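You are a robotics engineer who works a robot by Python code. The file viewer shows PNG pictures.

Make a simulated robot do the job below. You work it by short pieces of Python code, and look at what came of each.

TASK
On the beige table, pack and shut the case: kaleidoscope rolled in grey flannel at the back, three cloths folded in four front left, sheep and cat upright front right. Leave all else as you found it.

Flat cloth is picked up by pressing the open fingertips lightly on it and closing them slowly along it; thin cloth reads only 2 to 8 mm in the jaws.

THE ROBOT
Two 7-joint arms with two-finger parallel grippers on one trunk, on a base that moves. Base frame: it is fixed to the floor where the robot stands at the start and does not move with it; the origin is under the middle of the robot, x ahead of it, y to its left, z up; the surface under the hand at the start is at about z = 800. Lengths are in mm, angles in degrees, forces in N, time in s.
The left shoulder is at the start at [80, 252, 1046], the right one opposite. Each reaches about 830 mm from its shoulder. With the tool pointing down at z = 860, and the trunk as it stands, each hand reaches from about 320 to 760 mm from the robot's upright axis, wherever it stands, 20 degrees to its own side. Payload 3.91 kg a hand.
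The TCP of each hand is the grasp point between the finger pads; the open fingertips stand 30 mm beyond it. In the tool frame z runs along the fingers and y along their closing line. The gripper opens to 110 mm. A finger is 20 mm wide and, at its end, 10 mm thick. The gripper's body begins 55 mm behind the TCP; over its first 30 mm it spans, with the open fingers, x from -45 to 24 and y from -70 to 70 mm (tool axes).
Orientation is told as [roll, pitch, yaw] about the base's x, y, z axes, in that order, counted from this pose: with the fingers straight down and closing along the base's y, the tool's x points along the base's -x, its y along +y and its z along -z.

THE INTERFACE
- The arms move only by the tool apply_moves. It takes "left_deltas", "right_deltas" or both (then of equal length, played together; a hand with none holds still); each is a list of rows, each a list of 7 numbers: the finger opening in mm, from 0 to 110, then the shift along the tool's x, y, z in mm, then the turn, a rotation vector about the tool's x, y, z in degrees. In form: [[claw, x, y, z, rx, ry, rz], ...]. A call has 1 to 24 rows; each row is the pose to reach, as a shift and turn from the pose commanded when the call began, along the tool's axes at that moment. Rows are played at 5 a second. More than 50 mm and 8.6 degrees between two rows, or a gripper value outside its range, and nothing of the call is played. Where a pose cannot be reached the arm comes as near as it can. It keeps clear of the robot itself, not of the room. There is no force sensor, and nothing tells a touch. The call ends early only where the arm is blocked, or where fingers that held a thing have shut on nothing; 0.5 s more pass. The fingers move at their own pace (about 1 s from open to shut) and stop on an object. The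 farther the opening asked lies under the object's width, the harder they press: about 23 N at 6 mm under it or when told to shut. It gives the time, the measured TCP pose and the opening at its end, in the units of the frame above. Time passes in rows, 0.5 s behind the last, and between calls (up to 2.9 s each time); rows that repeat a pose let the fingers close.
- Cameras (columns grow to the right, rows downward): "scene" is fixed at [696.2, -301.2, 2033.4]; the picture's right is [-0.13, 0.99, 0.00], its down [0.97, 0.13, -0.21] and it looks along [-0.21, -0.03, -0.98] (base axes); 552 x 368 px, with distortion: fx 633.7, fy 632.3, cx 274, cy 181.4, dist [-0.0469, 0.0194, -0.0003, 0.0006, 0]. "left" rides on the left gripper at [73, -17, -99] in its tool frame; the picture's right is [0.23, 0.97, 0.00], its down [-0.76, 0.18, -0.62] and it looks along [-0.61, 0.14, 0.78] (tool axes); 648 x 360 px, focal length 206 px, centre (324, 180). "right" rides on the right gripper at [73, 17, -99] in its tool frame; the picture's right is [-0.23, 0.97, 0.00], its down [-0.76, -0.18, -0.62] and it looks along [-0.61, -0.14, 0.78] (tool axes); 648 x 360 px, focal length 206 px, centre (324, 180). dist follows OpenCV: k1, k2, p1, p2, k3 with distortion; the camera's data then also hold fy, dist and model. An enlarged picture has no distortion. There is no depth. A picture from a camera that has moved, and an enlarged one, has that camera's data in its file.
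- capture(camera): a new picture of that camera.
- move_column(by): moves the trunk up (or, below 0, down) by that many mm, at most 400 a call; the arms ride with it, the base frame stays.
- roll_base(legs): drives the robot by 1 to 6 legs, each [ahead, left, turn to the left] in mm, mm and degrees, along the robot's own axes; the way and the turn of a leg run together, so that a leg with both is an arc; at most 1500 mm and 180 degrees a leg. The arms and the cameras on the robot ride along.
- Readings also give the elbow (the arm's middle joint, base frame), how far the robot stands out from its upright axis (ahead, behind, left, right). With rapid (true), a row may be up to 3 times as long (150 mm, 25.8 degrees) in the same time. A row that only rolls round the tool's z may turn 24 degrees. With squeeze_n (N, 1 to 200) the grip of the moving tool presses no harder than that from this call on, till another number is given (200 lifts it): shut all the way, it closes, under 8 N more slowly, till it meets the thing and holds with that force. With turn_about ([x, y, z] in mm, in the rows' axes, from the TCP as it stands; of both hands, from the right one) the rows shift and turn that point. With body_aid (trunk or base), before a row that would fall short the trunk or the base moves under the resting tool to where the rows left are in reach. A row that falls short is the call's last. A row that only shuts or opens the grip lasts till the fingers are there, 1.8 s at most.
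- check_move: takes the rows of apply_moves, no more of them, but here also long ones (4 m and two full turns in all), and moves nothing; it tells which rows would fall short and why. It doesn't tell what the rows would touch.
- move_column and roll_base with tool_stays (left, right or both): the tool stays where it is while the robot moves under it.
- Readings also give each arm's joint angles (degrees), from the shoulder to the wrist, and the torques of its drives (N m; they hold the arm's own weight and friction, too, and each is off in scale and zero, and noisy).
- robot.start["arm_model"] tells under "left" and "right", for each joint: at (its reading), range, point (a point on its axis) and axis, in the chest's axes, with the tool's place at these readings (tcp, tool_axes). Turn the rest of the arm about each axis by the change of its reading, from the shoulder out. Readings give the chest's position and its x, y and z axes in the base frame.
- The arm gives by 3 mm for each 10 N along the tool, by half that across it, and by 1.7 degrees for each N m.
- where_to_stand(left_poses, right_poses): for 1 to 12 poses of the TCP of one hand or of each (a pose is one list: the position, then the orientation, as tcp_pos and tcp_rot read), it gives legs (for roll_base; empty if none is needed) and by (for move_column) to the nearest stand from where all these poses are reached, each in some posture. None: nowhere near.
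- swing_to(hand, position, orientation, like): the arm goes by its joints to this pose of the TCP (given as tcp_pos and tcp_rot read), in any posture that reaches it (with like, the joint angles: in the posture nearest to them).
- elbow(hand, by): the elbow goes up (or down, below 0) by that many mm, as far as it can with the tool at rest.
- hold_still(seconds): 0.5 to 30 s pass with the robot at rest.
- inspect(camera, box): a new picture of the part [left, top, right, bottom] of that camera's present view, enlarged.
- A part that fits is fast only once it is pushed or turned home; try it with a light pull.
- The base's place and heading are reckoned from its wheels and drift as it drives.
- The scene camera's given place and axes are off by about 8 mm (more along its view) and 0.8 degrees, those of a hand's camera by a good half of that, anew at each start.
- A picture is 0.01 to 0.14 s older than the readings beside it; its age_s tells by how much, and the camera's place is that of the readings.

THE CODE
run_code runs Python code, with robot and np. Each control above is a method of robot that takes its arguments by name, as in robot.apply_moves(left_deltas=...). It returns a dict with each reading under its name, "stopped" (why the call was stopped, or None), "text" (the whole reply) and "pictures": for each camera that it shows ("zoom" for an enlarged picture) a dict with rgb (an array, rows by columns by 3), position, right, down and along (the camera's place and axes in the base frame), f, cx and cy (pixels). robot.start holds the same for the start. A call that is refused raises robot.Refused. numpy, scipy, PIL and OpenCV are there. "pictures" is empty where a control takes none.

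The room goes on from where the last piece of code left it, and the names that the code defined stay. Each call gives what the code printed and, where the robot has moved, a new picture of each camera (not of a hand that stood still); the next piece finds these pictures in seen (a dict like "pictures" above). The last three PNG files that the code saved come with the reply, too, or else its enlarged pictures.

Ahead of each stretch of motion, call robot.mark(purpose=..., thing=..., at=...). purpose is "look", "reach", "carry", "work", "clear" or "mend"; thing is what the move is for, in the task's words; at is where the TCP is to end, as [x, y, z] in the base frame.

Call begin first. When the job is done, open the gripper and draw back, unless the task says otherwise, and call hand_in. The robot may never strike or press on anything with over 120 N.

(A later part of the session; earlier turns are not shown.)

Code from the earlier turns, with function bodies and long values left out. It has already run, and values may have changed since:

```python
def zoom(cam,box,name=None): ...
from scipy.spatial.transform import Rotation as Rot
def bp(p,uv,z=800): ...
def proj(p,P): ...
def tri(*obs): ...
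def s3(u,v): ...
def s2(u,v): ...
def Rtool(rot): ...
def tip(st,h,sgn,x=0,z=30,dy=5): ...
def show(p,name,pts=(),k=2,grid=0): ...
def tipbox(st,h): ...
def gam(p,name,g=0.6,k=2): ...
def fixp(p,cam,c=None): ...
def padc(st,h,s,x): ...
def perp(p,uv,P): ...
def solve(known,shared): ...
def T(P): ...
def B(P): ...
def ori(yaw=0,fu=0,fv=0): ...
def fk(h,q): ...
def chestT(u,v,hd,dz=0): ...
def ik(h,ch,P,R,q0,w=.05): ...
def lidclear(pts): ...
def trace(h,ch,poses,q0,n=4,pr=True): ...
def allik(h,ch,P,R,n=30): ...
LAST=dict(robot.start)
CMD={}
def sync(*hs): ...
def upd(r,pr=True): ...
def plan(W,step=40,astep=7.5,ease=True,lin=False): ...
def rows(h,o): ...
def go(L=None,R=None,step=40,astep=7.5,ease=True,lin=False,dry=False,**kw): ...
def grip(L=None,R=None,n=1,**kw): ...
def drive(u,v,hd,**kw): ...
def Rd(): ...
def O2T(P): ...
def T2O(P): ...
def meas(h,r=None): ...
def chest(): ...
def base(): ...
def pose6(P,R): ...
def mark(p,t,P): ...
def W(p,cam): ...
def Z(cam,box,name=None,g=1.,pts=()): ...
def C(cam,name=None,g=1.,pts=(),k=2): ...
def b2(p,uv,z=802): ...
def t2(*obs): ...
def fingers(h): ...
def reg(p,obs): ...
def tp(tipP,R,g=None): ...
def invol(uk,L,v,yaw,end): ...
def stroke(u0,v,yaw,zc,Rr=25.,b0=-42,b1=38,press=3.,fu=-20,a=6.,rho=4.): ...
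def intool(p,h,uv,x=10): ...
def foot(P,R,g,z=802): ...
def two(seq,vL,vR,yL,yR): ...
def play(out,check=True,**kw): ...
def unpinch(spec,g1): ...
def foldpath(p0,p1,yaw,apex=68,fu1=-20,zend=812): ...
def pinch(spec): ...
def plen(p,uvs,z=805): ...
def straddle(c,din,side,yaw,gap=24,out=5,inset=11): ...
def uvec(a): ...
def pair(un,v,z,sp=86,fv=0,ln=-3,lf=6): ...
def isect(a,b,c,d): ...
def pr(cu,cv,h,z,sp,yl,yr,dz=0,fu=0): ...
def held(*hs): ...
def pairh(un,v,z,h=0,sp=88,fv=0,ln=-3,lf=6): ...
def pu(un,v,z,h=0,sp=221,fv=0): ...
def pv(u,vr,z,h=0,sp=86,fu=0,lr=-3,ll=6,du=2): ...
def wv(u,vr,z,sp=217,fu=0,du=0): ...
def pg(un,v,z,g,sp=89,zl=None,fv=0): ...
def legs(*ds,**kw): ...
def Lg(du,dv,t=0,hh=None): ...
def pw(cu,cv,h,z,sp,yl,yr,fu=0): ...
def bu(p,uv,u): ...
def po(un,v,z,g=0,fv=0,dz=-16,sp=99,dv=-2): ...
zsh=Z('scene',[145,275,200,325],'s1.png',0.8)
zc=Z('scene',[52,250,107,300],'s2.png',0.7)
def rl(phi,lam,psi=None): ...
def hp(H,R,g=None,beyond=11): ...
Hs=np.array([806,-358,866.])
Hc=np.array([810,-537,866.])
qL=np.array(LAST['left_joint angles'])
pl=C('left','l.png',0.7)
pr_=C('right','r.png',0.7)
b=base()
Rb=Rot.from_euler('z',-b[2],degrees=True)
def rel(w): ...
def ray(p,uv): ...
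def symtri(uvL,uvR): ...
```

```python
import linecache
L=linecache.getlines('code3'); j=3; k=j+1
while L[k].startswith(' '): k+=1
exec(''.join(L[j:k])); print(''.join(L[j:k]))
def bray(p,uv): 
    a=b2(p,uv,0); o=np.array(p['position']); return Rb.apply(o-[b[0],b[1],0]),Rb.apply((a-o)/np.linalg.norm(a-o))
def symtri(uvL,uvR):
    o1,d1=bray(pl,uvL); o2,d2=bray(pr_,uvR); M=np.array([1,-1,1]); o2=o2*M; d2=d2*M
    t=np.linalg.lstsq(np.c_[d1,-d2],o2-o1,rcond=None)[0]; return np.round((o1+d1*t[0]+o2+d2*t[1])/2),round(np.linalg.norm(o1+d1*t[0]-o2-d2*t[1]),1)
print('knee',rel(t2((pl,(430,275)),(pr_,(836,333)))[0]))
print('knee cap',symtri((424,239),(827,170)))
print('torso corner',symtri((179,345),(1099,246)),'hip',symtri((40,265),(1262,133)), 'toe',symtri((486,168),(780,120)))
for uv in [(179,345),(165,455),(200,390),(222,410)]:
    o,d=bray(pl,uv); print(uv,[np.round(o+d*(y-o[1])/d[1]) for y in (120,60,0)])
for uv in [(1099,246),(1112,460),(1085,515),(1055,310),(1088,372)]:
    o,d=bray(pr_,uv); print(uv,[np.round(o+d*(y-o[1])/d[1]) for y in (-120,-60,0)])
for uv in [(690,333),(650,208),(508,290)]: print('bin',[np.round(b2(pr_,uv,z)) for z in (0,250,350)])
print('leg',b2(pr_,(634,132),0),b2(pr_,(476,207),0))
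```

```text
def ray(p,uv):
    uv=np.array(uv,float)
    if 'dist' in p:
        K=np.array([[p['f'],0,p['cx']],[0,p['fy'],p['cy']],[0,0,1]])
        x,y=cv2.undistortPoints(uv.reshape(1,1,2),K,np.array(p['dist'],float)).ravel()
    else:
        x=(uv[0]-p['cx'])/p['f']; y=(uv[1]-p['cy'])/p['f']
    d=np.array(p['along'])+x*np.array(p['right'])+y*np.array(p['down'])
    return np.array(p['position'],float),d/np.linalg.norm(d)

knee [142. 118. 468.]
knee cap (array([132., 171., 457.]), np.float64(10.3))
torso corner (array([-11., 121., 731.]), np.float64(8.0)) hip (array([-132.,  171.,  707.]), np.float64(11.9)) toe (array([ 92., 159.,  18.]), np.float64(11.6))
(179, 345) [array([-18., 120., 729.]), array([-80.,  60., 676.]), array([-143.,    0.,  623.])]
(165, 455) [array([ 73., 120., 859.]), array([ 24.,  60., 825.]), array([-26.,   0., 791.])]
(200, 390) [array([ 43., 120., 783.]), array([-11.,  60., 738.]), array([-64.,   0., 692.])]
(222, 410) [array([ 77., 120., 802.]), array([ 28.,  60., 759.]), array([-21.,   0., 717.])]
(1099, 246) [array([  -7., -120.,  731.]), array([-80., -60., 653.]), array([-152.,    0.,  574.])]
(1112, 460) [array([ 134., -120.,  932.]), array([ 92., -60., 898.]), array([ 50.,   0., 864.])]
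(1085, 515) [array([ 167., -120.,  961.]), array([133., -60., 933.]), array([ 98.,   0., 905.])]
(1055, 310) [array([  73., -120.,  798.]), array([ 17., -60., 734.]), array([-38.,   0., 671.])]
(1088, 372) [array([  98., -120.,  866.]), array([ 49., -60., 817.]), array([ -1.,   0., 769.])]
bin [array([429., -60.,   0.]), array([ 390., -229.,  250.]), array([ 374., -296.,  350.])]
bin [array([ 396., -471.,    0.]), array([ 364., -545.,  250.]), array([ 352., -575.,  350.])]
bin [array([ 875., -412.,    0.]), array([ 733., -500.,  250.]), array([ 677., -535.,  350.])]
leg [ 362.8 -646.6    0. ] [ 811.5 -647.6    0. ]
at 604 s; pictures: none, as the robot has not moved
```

```python
HB=[np.array(p,float) for p in [(660,-405,1135),(718,-405,1128),(718,-525,1128)]]
def segd(a,b,c,d): 
    t=np.linspace(0,1,15)[:,None]; return np.min(np.linalg.norm((a+(b-a)*t)[:,None]-(c+(d-c)*t)[None],axis=2))
def clr(h,ch,poses,q0):
    q=np.array(q0,float)
    for P,R in poses:
        q=trace(h,ch,[(P,R)],q,n=6,pr=False); q,e,pts=ik(h,ch,P,R,q)
        hd=min(segd(a,b,HB[0],HB[1]) for a,b in zip(pts[1:-1],pts[2:]))
        print('  ',np.round(P),'err %.0f'%e,np.round(q),'elb',np.round(pts[3]),'lid %.0f handle %.0f'%(lidclear(pts),hd))
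    return q
qL=np.array(LAST['left_joint angles'])
for st in [(160,-215,-45),(160,-170,-45),(150,-150,-38),(165,-130,-50)]:
    print(st); ch=chestT(*st)
    seq=[hp([740,-150,960],rl(68,10,0)),hp(Hs,rl(68,10)),hp(Hc,rl(68,20)),hp(Hc,rl(68,30)),hp(Hc,rl(68,40))]
    clr('left',ch,[s[:2] for s in seq],qL)
```

```text
(160, -215, -45)
   [ 741. -147.  979.] err 0 [ 154.   95.  -96.  119.  107. -105.   73.] elb [ 635.  141. 1044.] lid 194 handle 282
   [ 807. -355.  885.] err 0 [ 138.   60. -106.   93.  103.  -78.  144.] elb [ 722.  -32. 1088.] lid 157 handle 141
   [ 812. -531.  884.] err 0 [ 130.   34. -100.   62.  111.  -72.  138.] elb [ 716. -187. 1075.] lid 114 handle 111
   [ 814. -528.  882.] err 0 [127.  39. -96.  66. 115. -65. 134.] elb [ 724. -158. 1059.] lid 139 handle 137
   [ 815. -526.  881.] err 0 [122.  43. -92.  68. 120. -59. 129.] elb [ 728. -134. 1040.] lid 161 handle 165
(160, -170, -45)
   [ 741. -147.  979.] err 0 [ 154.   88.  -99.  118.  107. -100.   78.] elb [ 658.  159. 1063.] lid 194 handle 282
   [ 807. -355.  885.] err 0 [ 138.   52. -107.   87.  105.  -77.  145.] elb [ 727.  -31. 1094.] lid 157 handle 141
   [ 812. -531.  884.] err 0 [ 129.   24. -100.   47.  113.  -73.  134.] elb [ 695. -197. 1070.] lid 95 handle 105
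   [ 814. -528.  882.] err 0 [126.  30. -96.  53. 117. -67. 132.] elb [ 709. -165. 1057.] lid 127 handle 134
   [ 815. -526.  881.] err 0 [122.  34. -91.  57. 121. -61. 127.] elb [ 718. -139. 1038.] lid 153 handle 163
(150, -150, -38)
   [ 741. -147.  979.] err 0 [ 151.   72. -102.  110.  109.  -93.   77.] elb [ 653.  168. 1102.] lid 194 handle 282
   [ 807. -355.  885.] err 0 [ 136.   35. -109.   71.  110.  -76.  139.] elb [ 696.  -43. 1102.] lid 149 handle 141
   [ 812. -531.  884.] err 17 [ 126.   -2. -100.   11.  118.  -79.  117.] elb [ 605. -237. 1054.] lid 23 handle 83
   [ 814. -528.  882.] err 7 [124.   1. -95.  11. 123. -76. 113.] elb [ 616. -226. 1046.] lid 42 handle 109
   [ 815. -526.  881.] err 0 [122.   7. -91.  19. 127. -71. 111.] elb [ 640. -196. 1036.] lid 79 handle 144
(165, -130, -50)
   [ 741. -147.  979.] err 0 [ 154.   90.  -98.  120.  107. -101.   83.] elb [ 683.  164. 1057.] lid 194 handle 282
   [ 807. -355.  885.] err 0 [ 138.   55. -107.   87.  104.  -77.  148.] elb [ 742.  -26. 1091.] lid 160 handle 141
   [ 812. -531.  884.] err 0 [ 128.   25. -100.   45.  112.  -73.  135.] elb [ 701. -194. 1069.] lid 101 handle 108
   [ 814. -528.  882.] err 0 [126.  32. -96.  53. 116. -66. 134.] elb [ 718. -161. 1056.] lid 135 handle 137
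   [ 815. -526.  881.] err 0 [122.  37. -91.  57. 120. -59. 129.] elb [ 728. -134. 1038.] lid 161 handle 165
at 604 s; pictures: none, as the robot has not moved
```

```python
mark('reach','sheep',[767,-185,990])
drive(150,-210,-45)
pts=[(620,-303,899),(620,-301,801),tuple(Hs),tuple(Hc),(868,178,801)]
pl=C('left','l.png',0.7,pts=pts);ps=C('scene','s.png',0.8); print(LAST['stands out'])
```

```text
t 610.6 stopped stopped in leg 1: the robot was blocked (the scanner: something stands in the base's way); the commanded pose is now the measured one
  left [ 710.4 -126.1  989.6] err [0. 0. 0.] w 54.3 q [ 154.   80.  -95.  109.  103. -110.  -55.] elb [ 578.  128. 1065.]
  right [ 185.9 -695.6  985.1] err [0. 0. 0.] w 27.0 q [ 135.   74.  -68.  134.  115. -110.  -18.] elb [ -77. -803. 1057.]
base [ 107.1 -235.7  -36.8]
[480.0, 320.0, 640.0, 640.0]
at 611 s; pictures: scene, right, left, l.png, s.png
```

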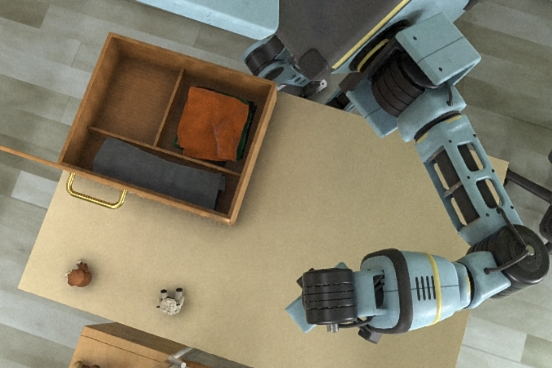

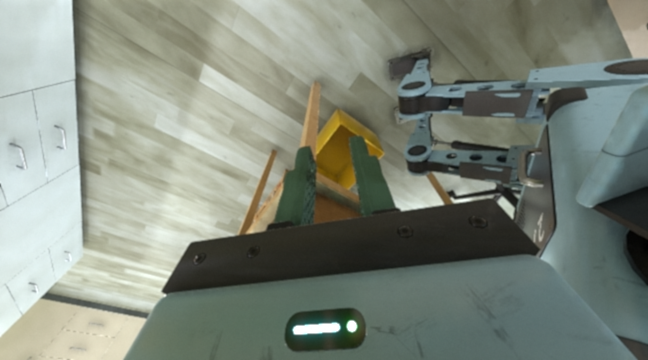

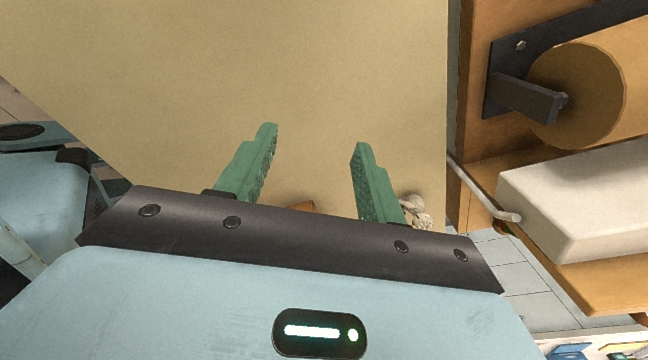

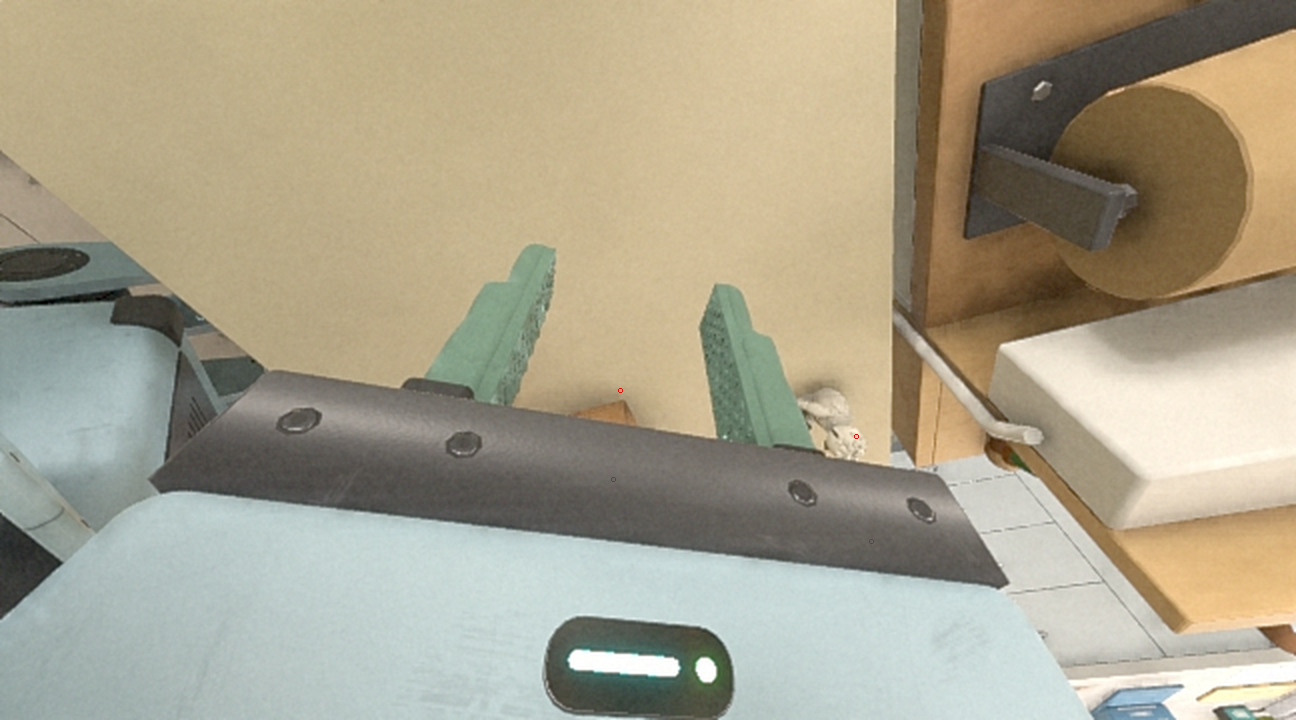

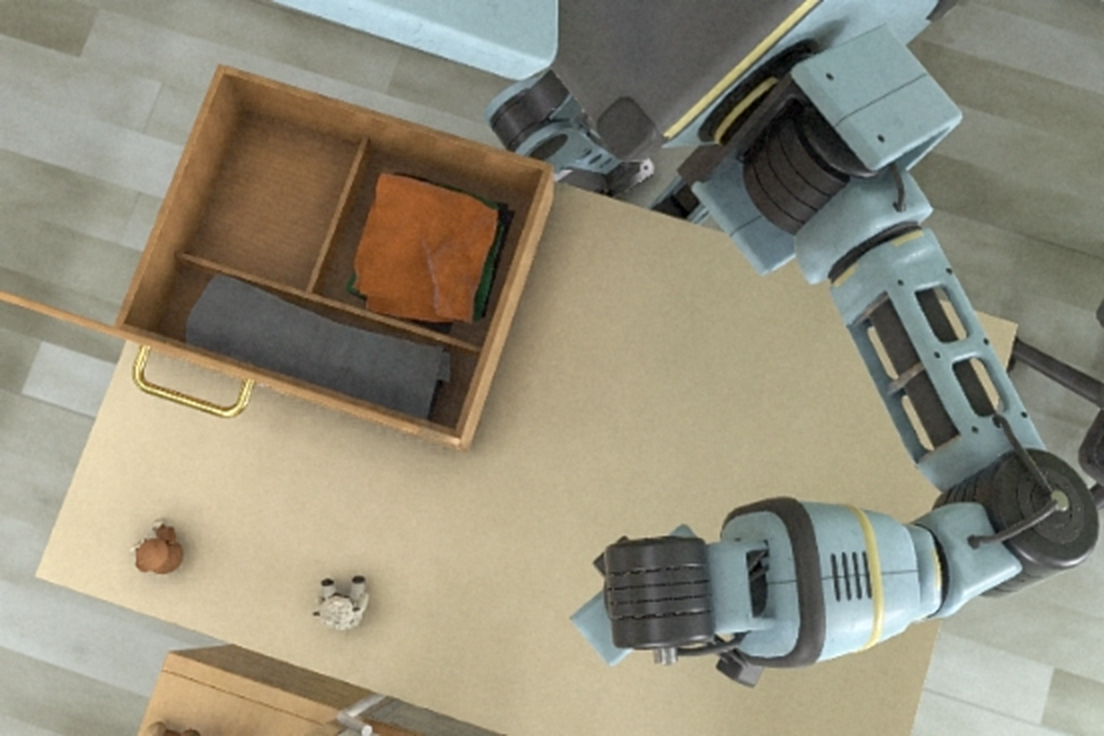

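```python
zs=Z('scene',[60,300,260,368],'s.png',0.8); zl=Z('left',[380,130,648,330],'l.png',0.7)
print('rod bend',t2((pl,(995,430)),(ps,(343,718))),'end',t2((pl,(1037,437)),(ps,(370,731))))
print('sheep head',t2((pl,(847,441)),(zsh,(485,465))),'case corner',b2(pl,(627,400),801))
qL=np.array(LAST['left_joint angles']); ch=chest()
seq=[hp([790,-250,930],rl(68,10,-112)),hp(Hs,rl(68,10,-112)),hp(Hc,rl(68,30,-112)),hp(Hc,rl(68,40,-112)),hp(Hc,rl(80,40,-100)),hp(Hc,rl(80,48,-100))]
clr('left',ch,[s[:2] for s in seq],qL)
```

```text
rod bend (array([ 879.7, -317.3,  912.5]), [6.7, 6.7]) end (array([ 879.3, -288.8,  941.3]), [6.4, 6.4])
sheep head (array([ 802. , -357.9,  868.3]), [4.2, 4.2]) case corner [ 621.  -314.3  801. ]
   [ 791. -247.  949.] err 0 [143.  61. -98.  85. 106. -93. -50.] elb [ 631.   33. 1081.] lid 163 handle 203
   [ 807. -355.  885.] err 0 [135.  45. -99.  71. 105. -84. -49.] elb [ 654.  -64. 1066.] lid 137 handle 141
   [ 814. -528.  882.] err 0 [126.  15. -89.  26. 117. -79. -66.] elb [ 621. -233. 1035.] lid 40 handle 113
   [ 815. -526.  881.] err 0 [123.  21. -84.  33. 121. -75. -68.] elb [ 634. -202. 1019.] lid 74 handle 146
   [ 812. -525.  881.] err 0 [123.  29. -87.  51. 117. -62. -48.] elb [ 648. -158. 1021.] lid 103 handle 143
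   [ 812. -523.  879.] err 0 [120.  32. -83.  54. 120. -57. -52.] elb [ 651. -138. 1003.] lid 119 handle 167
at 611 s; pictures: s.png, l.png
```

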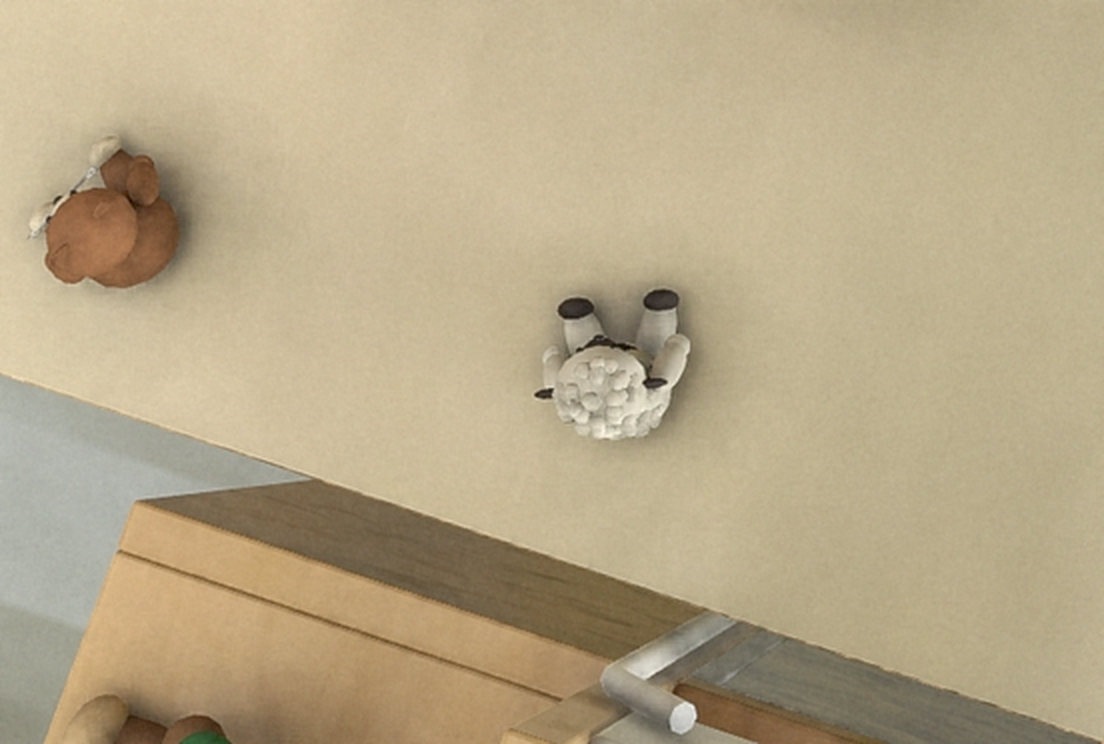

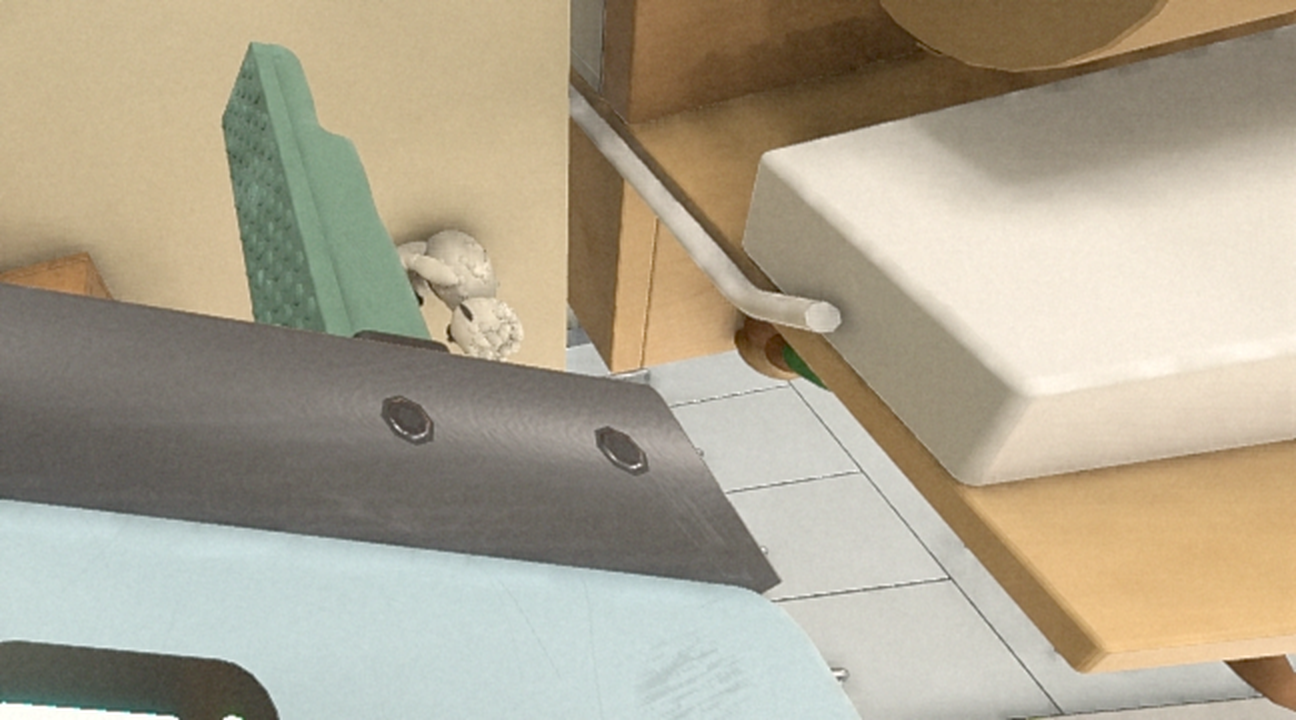

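```python
mark('reach','sheep',[803,-362,886])
Rs=rl(120,12,-112)
go(L=[hp([755,-220,965],rl(120,6,-118),54),hp([788,-335,935],Rs,54)],step=32)
pl2=C('left','l.png',0.7,pts=[tuple(Hs),tuple(Hc)]); zl2=Z('left',[270,100,420,210],'l2.png',0.7)
```

```text
t 613.1 | l [ 786.7 -330.3  953.8] err [0.6 1.3 0.2] w 54.3 q [143  52 -98  87  99 -86 -41]
at 613 s; pictures: scene, left, l.png, l2.png
```

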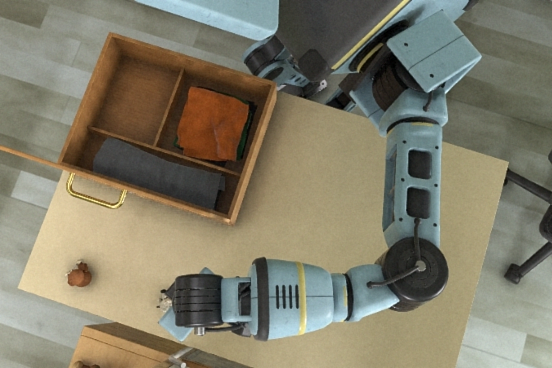

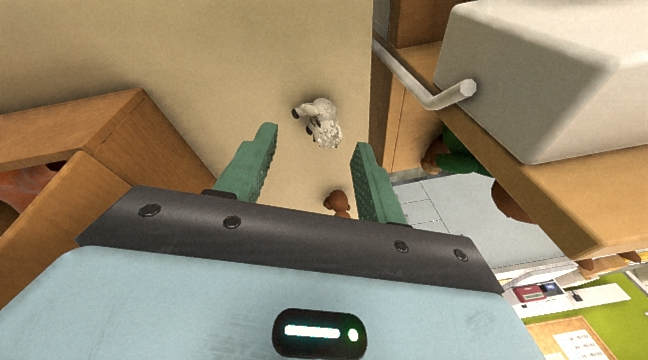

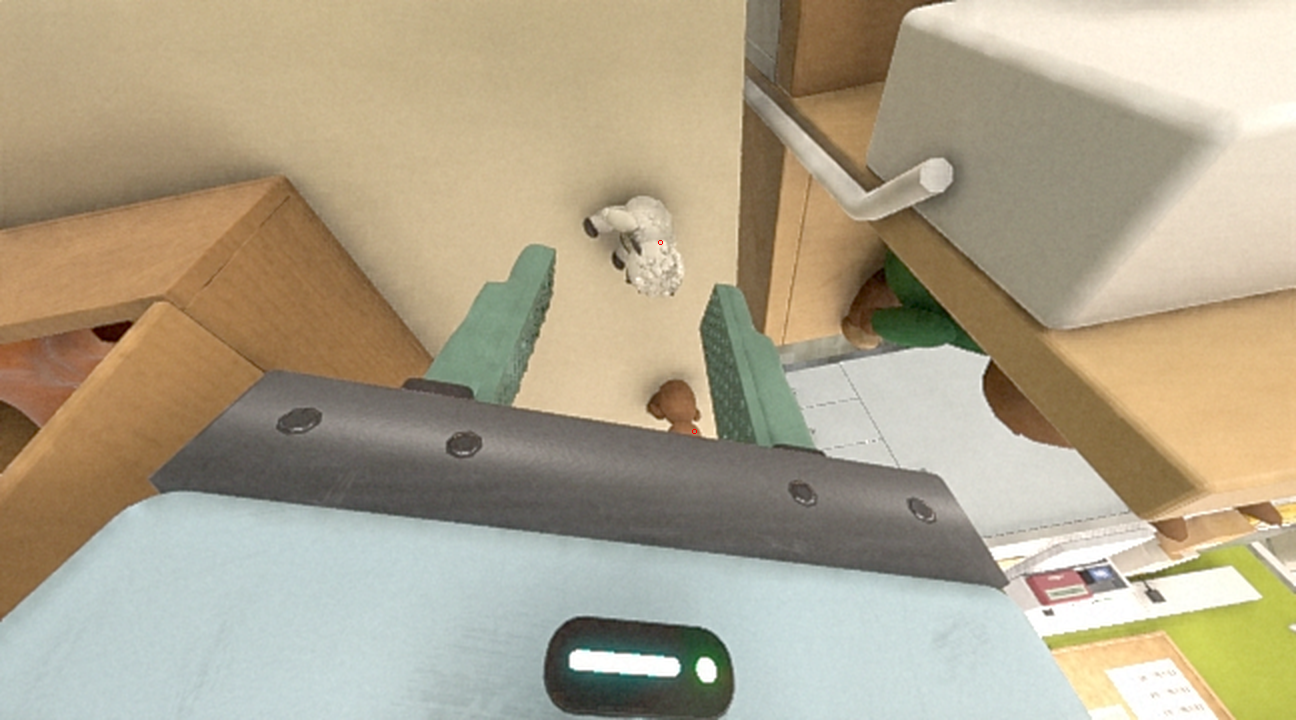

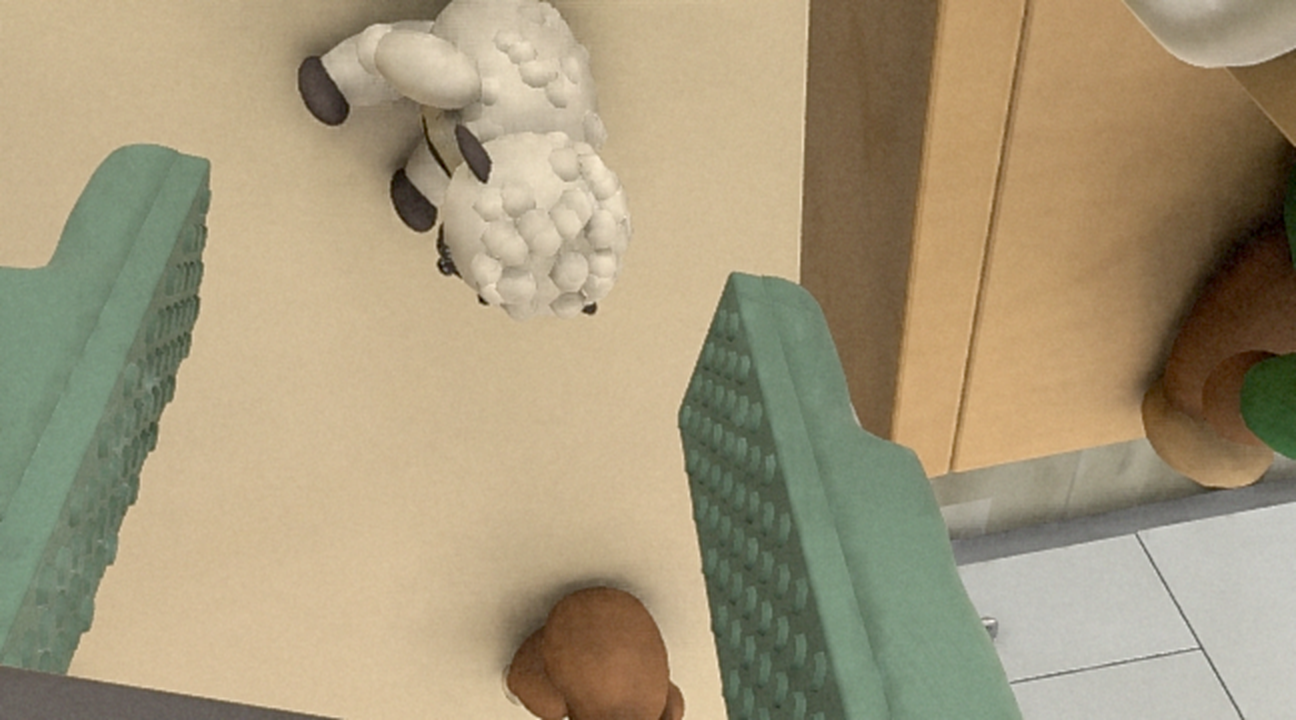

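```python
H=t2((zl,(486,328)),(zl2,(537,226))); print('head',H); H=H[0]
print('radius',np.linalg.norm(H-zl2['position'])*93/2/zl2['f'], zl2['f'])
print('ear',t2((zl,(467,312)),(zl2,(472,152))))
print('case corner',t2((pl,(627,400)),(pl2,(284,175))),b2(pl2,(284,175),801))
print('rod end',t2((pl,(1037,437)),(pl2,(936,176))),'bend',t2((pl,(995,430)),(pl2,(860,210))))
print('box',t2((zl,(765,153)),(pl2,(912,10))),t2((zl,(1028,392)),(pl2,(1228,115))),t2((zl,(968,485)),(pl2,(1055,327))))
print('board',t2((zl,(1108,653)),(pl2,(1200,485))),t2((zl,(1085,672)),(pl2,(1148,520))))
print('cat body',b2(zl2,(606,650),822))
```

```text
head (array([ 802. , -385.1,  849.7]), [0.3, 0.3])
radius 16.34030833480722 675.0
ear (array([ 793.7, -366.3,  852.7]), [0.2, 0.2])
case corner (array([ 620.9, -313.7,  802.6]), [0.8, 0.8]) [ 618.8 -314.7  801. ]
rod end (array([ 887.1, -314.4,  926.6]), [0.6, 0.6]) bend (array([ 883.8, -340.3,  898.3]), [0.0, 0.0])
box (array([ 893.7, -283.2,  879.5]), [1.9, 1.9]) (array([ 891.3, -281.8,  978.1]), [0.9, 0.9]) (array([ 892.3, -330.2,  977.3]), [1.4, 1.4])
board (array([ 890.1, -332. , 1018.1]), [0.7, 0.7]) (array([ 889.8, -345.7, 1018.8]), [1.6, 1.6])
cat body [ 802.5 -549.8  822. ]
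at 613 s; pictures: none, as the robot has not moved
```

```python
for z in (806,810,814): print(z,b2(zl2,(324,90),z)-b2(zsh,(652,218),z), b2(zl2,(412,200),z)-b2(zsh,(422,240),z))
for z in (845,850,855,860,866): print(z,b2(zl2,(537,226),z)-b2(zsh,(485,465),z),b2(zl2,(537,226),z))
for z in (815,820,825): print('cat',z,b2(zl2,(606,650),z)-b2(zc,(600,425),z))
print(t2((zl,(412,250)),(zl2,(372,48))))
```

```text
806 [ -5.  -19.6   0. ] [ -5.8 -20.1   0. ]
810 [ -4.4 -18.    0. ] [ -5.4 -18.    0. ]
814 [ -3.8 -16.3   0. ] [ -4.9 -16.    0. ]
845 [ -5.  -27.5   0. ] [ 802.4 -388.4  845. ]
850 [ -4.9 -24.6   0. ] [ 802.2 -384.7  850. ]
855 [ -4.8 -21.7   0. ] [ 802.1 -381.   855. ]
860 [ -4.7 -18.8   0. ] [ 801.9 -377.3  860. ]
866 [ -4.6 -15.3   0. ] [ 801.7 -372.9  866. ]
cat 815 [ -8.9 -20.5   0. ]
cat 820 [ -8.8 -15.    0. ]
cat 825 [-8.7 -9.5  0. ]
(array([ 780.2, -371.7,  802.5]), [1.6, 1.6])
at 613 s; pictures: none, as the robot has not moved
```

```python
H=np.array([802,-379,857.])
mark('reach','sheep',hp(H,Rs)[0])
go(L=[hp(H-36*Rs[:,2],Rs,50)],step=26)
zl3=Z('left',[260,80,400,190],'l2.png',0.7,pts=[tuple(H)])
```

```text
t 614.3 | l [ 796.8 -368.   910.4] err [ 0.5  1.1 -0.4] w 50.2 q [138  47 -98  82  97 -81 -41]
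at 614 s; pictures: scene, left, l2.png
```

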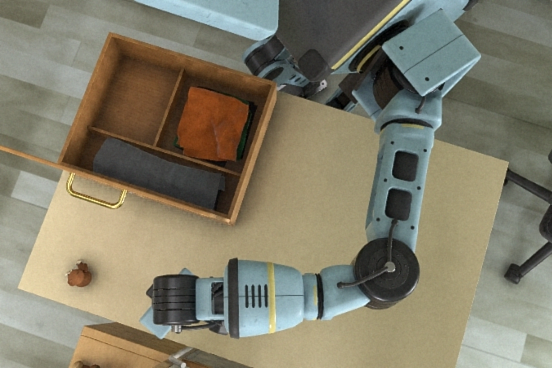

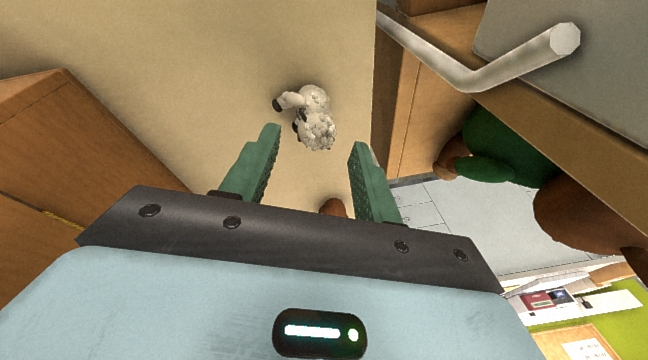

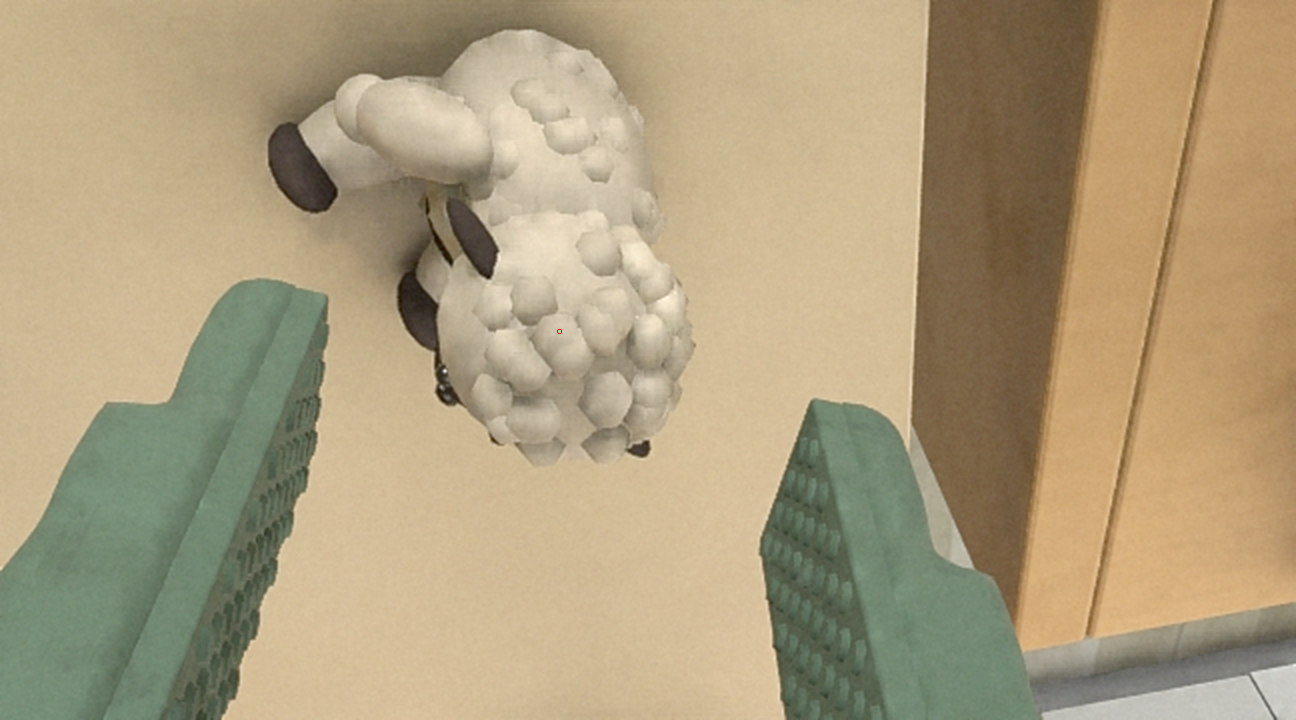

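```python
a2=192/2/zl2['f'];a3=254/2/zl3['f']
for z in (848,852,856,860,864):
    p=b2(zl3,(564,337),z); d2=np.linalg.norm(p-zl2['position']);d3=np.linalg.norm(p-zl3['position']); print(z,p,a2*d2,a3*d3)
print(t2((zl,(467,312)),(zl3,(472,238))),t2((zl2,(324,90)),(zl3,(302,168))), np.linalg.norm(b2(zsh,(362,470),856)-b2(zsh,(608,445),856)))
```

```text
848 [ 802.1 -386.2  848. ] 34.020050424977434 34.182624135527874
852 [ 802.2 -383.4  852. ] 33.32578483128599 33.262852370420454
856 [ 802.3 -380.6  856. ] 32.63156160499152 32.343080605313034
860 [ 802.4 -377.8  860. ] 31.937383508915712 31.423308840205614
864 [ 802.5 -375.   864. ] 31.24325355123545 30.50353707509819
(array([ 793.8, -367.3,  851.8]), [0.2, 0.2]) (array([ 767.5, -380. ,  800.8]), [0.2, 0.2]) 30.593869514558534
at 614 s; pictures: none, as the robot has not moved
```

```python
H=np.array([802.2,-382.5,853.])
go(L=[hp(H,Rs,50,12)],step=18)
grip(L=0,n=1,squeeze_n=14)
w=LAST['left_gripper_width']; print(w)
zl3=Z('left',[260,80,400,210],'l2.png',0.7)
```

```text
t 615.5 | l [ 800.5 -378.1  871.4] err [0.2 1.1 0.8] w 50.2 q [ 134   45 -100   80   95  -76  -41]
t 617.3 | l [ 800.4 -378.   870.6] err [ 0.1  1.3 -0. ] w 17.3 q [ 134   45 -100   80   95  -76  -41]
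17.3
at 617 s; pictures: scene, left, l2.png
```

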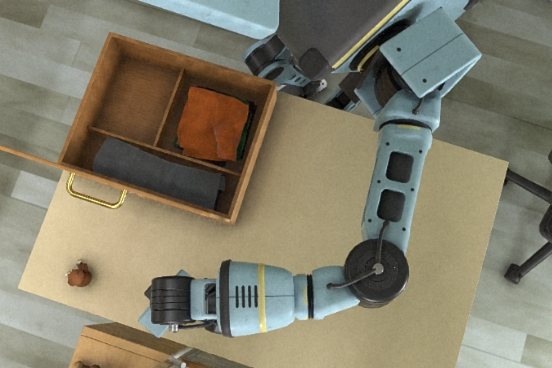

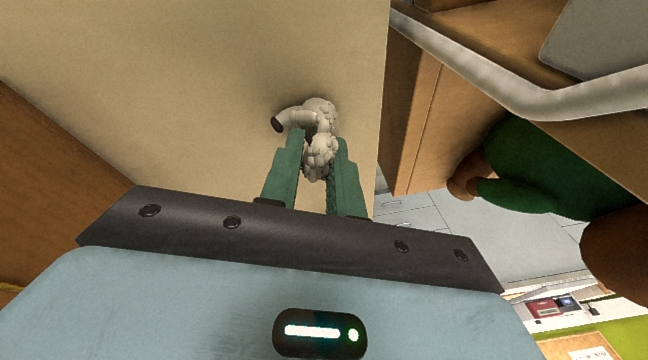

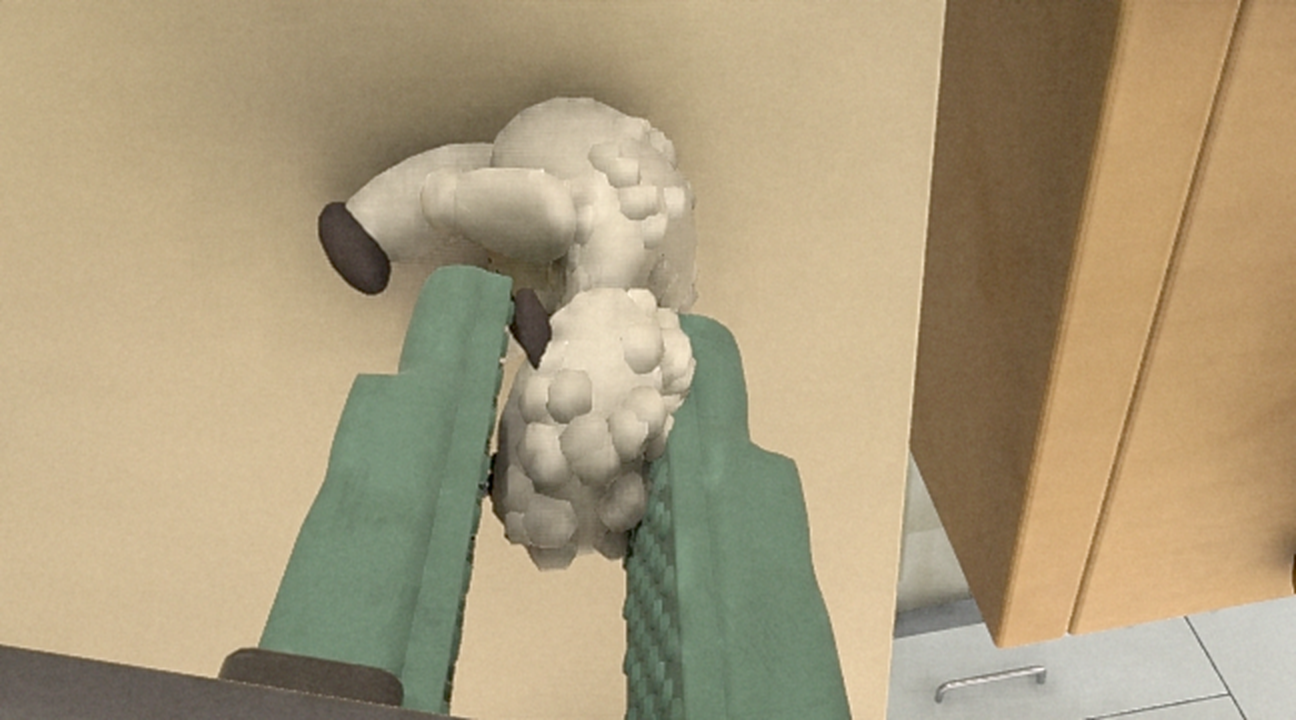

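```python
mark('carry','sheep',[700,-170,1005])
go(L=[hp(H+[-3,4,30],Rs,0,12),hp([778,-320,935],Rs,0,12),hp([740,-225,975],Rs,0,12),hp([700,-170,988],Rs,0,12)],step=32)
zl3=Z('left',[260,80,400,210],'l2.png',0.7)
```

```text
t 619.9 | l [ 698.3 -165.2 1005.7] err [0.2 1.6 0.1] w 14.3 q [ 153   80  -91  115  104 -101  -39]
at 620 s; pictures: scene, left, l2.png
```

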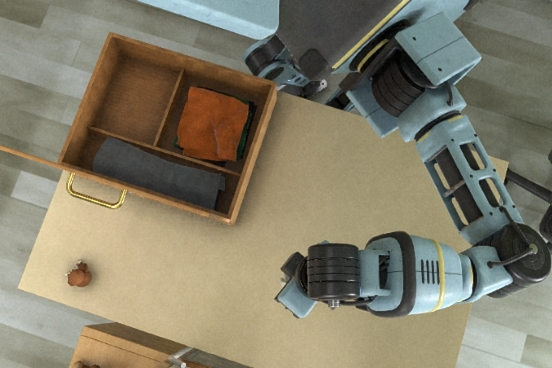

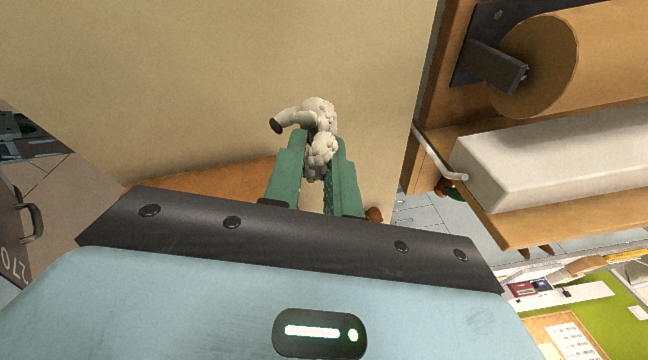

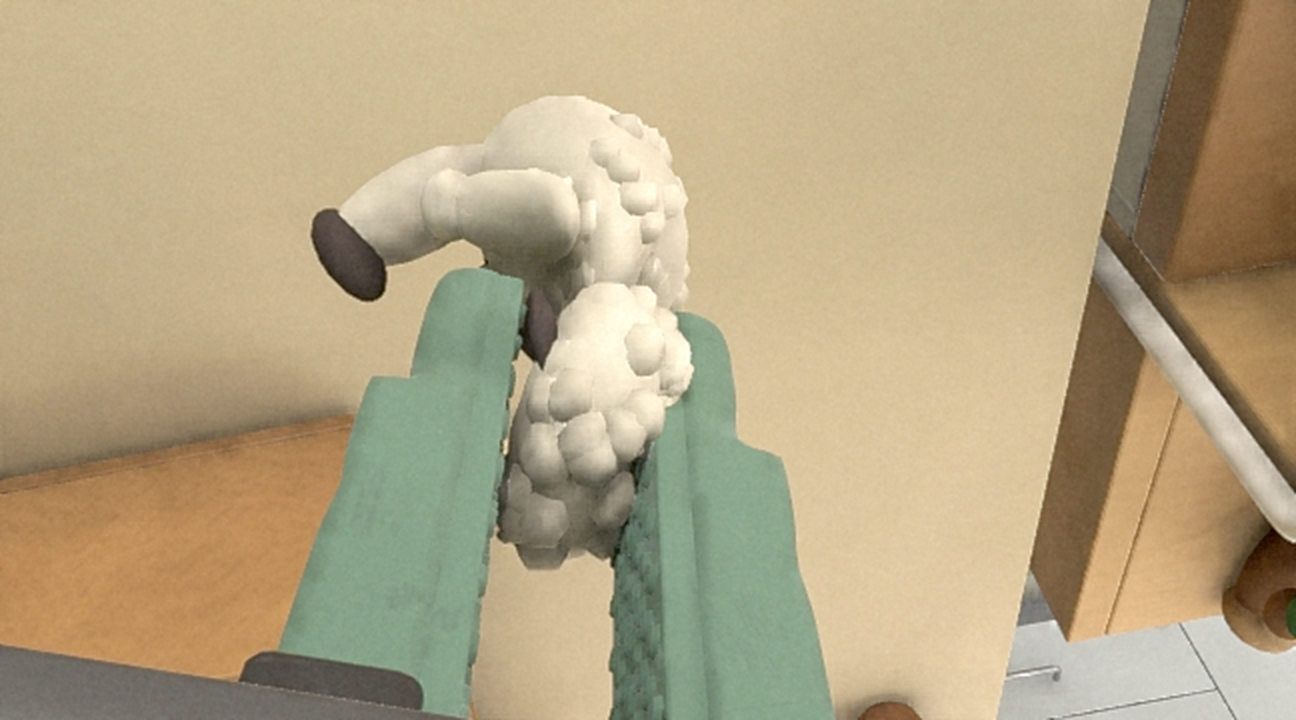

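```python
def RZ(a): return Rot.from_euler('z',a,degrees=True).as_matrix()
qL=np.array(LAST['left_joint angles']); b=base(); P,R=CMD['left']
for st in [(0,-400,-20),(20,-420,-15),(-10,-380,-25)]:
    print(st); ch=chestT(*st); th=st[2]-b[2]
    P1=RZ(th)@(P-[b[0],b[1],0])+[st[0],st[1],0]; print(np.round(P1))
    seq=[(P1,RZ(th)@R),hp([484,-400,985],RZ(35)@Rs),hp([484,-572,862],RZ(40)@Rs),hp([440,-400,985],rl(100,45,-80)),hp([404,-572,868],rl(100,45,-80))]
    clr('left',ch,[s[:2] for s in seq],qL)
```

```text
(0, -400, -20)
[ 546. -163. 1006.]
   [ 546. -163. 1006.] err 0 [151.  82. -93. 117. 102. -98. -38.] elb [ 340.   91. 1081.] lid 201 handle 294
   [ 480. -398. 1004.] err 0 [150.  44. -94. 121. 103. -89.  20.] elb [ 454.  -74. 1162.] lid 202 handle 206
   [ 480. -571.  881.] err 0 [ 136.   13. -102.   99.   89.  -79.   33.] elb [ 483. -255. 1115.] lid 164 handle 180
   [ 438. -387.  998.] err 0 [139.  70. -86. 140.  97. -53.  14.] elb [ 393.   50. 1085.] lid 231 handle 267
   [ 402. -559.  881.] err 0 [121.  34. -94. 131.  53. -53.  49.] elb [ 493. -140. 1033.] lid 178 handle 265
(20, -420, -15)
[ 543. -136. 1006.]
   [ 543. -136. 1006.] err 0 [151.  82. -93. 117. 102. -98. -38.] elb [ 316.   99. 1081.] lid 223 handle 318
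   [ 480. -398. 1004.] err 0 [150.  40. -93. 121. 104. -88.  19.] elb [ 449.  -74. 1169.] lid 202 handle 206
   [ 480. -571.  881.] err 0 [ 137.    9. -102.  100.   90.  -78.   34.] elb [ 484. -256. 1120.] lid 164 handle 178
   [ 438. -387.  998.] err 0 [138.  67. -86. 141.  99. -53.  13.] elb [ 386.   50. 1088.] lid 231 handle 267
   [ 402. -559.  881.] err 0 [121.  30. -94. 132.  53. -54.  49.] elb [ 493. -140. 1031.] lid 178 handle 266
(-10, -380, -25)
[ 554. -192. 1006.]
   [ 554. -192. 1006.] err 0 [151.  82. -93. 117. 102. -98. -38.] elb [ 372.   80. 1081.] lid 174 handle 265
   [ 480. -398. 1004.] err 0 [150.  47. -94. 121. 102. -91.  22.] elb [ 466.  -76. 1157.] lid 201 handle 206
   [ 480. -571.  881.] err 0 [ 136.   17. -102.   99.   89.  -79.   35.] elb [ 490. -256. 1112.] lid 159 handle 175
   [ 438. -387.  998.] err 0 [140.  74. -87. 142.  96. -54.  17.] elb [ 406.   50. 1081.] lid 231 handle 267
   [ 402. -559.  881.] err 0 [122.  37. -95. 131.  52. -54.  51.] elb [ 502. -144. 1037.] lid 172 handle 260
at 620 s; pictures: none, as the robot has not moved
```

```python
mark('carry','sheep',[482,-570,960])
drive(15,-345,-26)
R2=RZ(35)@Rs; P,R=CMD['left']; print(P)
go(L=[hp([500,-290,988],RZ(22)@Rs,0,12),hp([482,-450,985],RZ(30)@Rs,0,12),hp([480,-565,950],R2,0,12)],step=36)
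pts=[(349,-301,901),(351,-633,900),(524,-488,847),(620,-303,899),(361,-488,847),(524,-625,847)]
pl=C('left','l.png',0.6,pts=pts); ps=Z('scene',[40,20,290,230],'s.png',0.7)
```

```text
t 622.1 stopped None
  left [ 583.3 -164.6 1005.6] err [0. 0. 0.] w 14.3 q [ 153.   80.  -91.  115.  104. -101.  -38.] elb [ 408.  105. 1065.]
  right [ 180.2 -781.1  985. ] err [0. 0. 0.] w 27.0 q [ 134.   74.  -67.  134.  115. -110.  -18.] elb [ -57. -936. 1056.]
base [  13.9 -341.7  -25.9]
[ 583.3 -164.6 1005.6]
t 625.4 | l [ 476.  -563.6  966.7] err [-0.6 -0.2 -0.9] w 14.3 q [147  14 -96  95 100 -86  29]
at 625 s; pictures: scene, right, left, l.png, s.png
```

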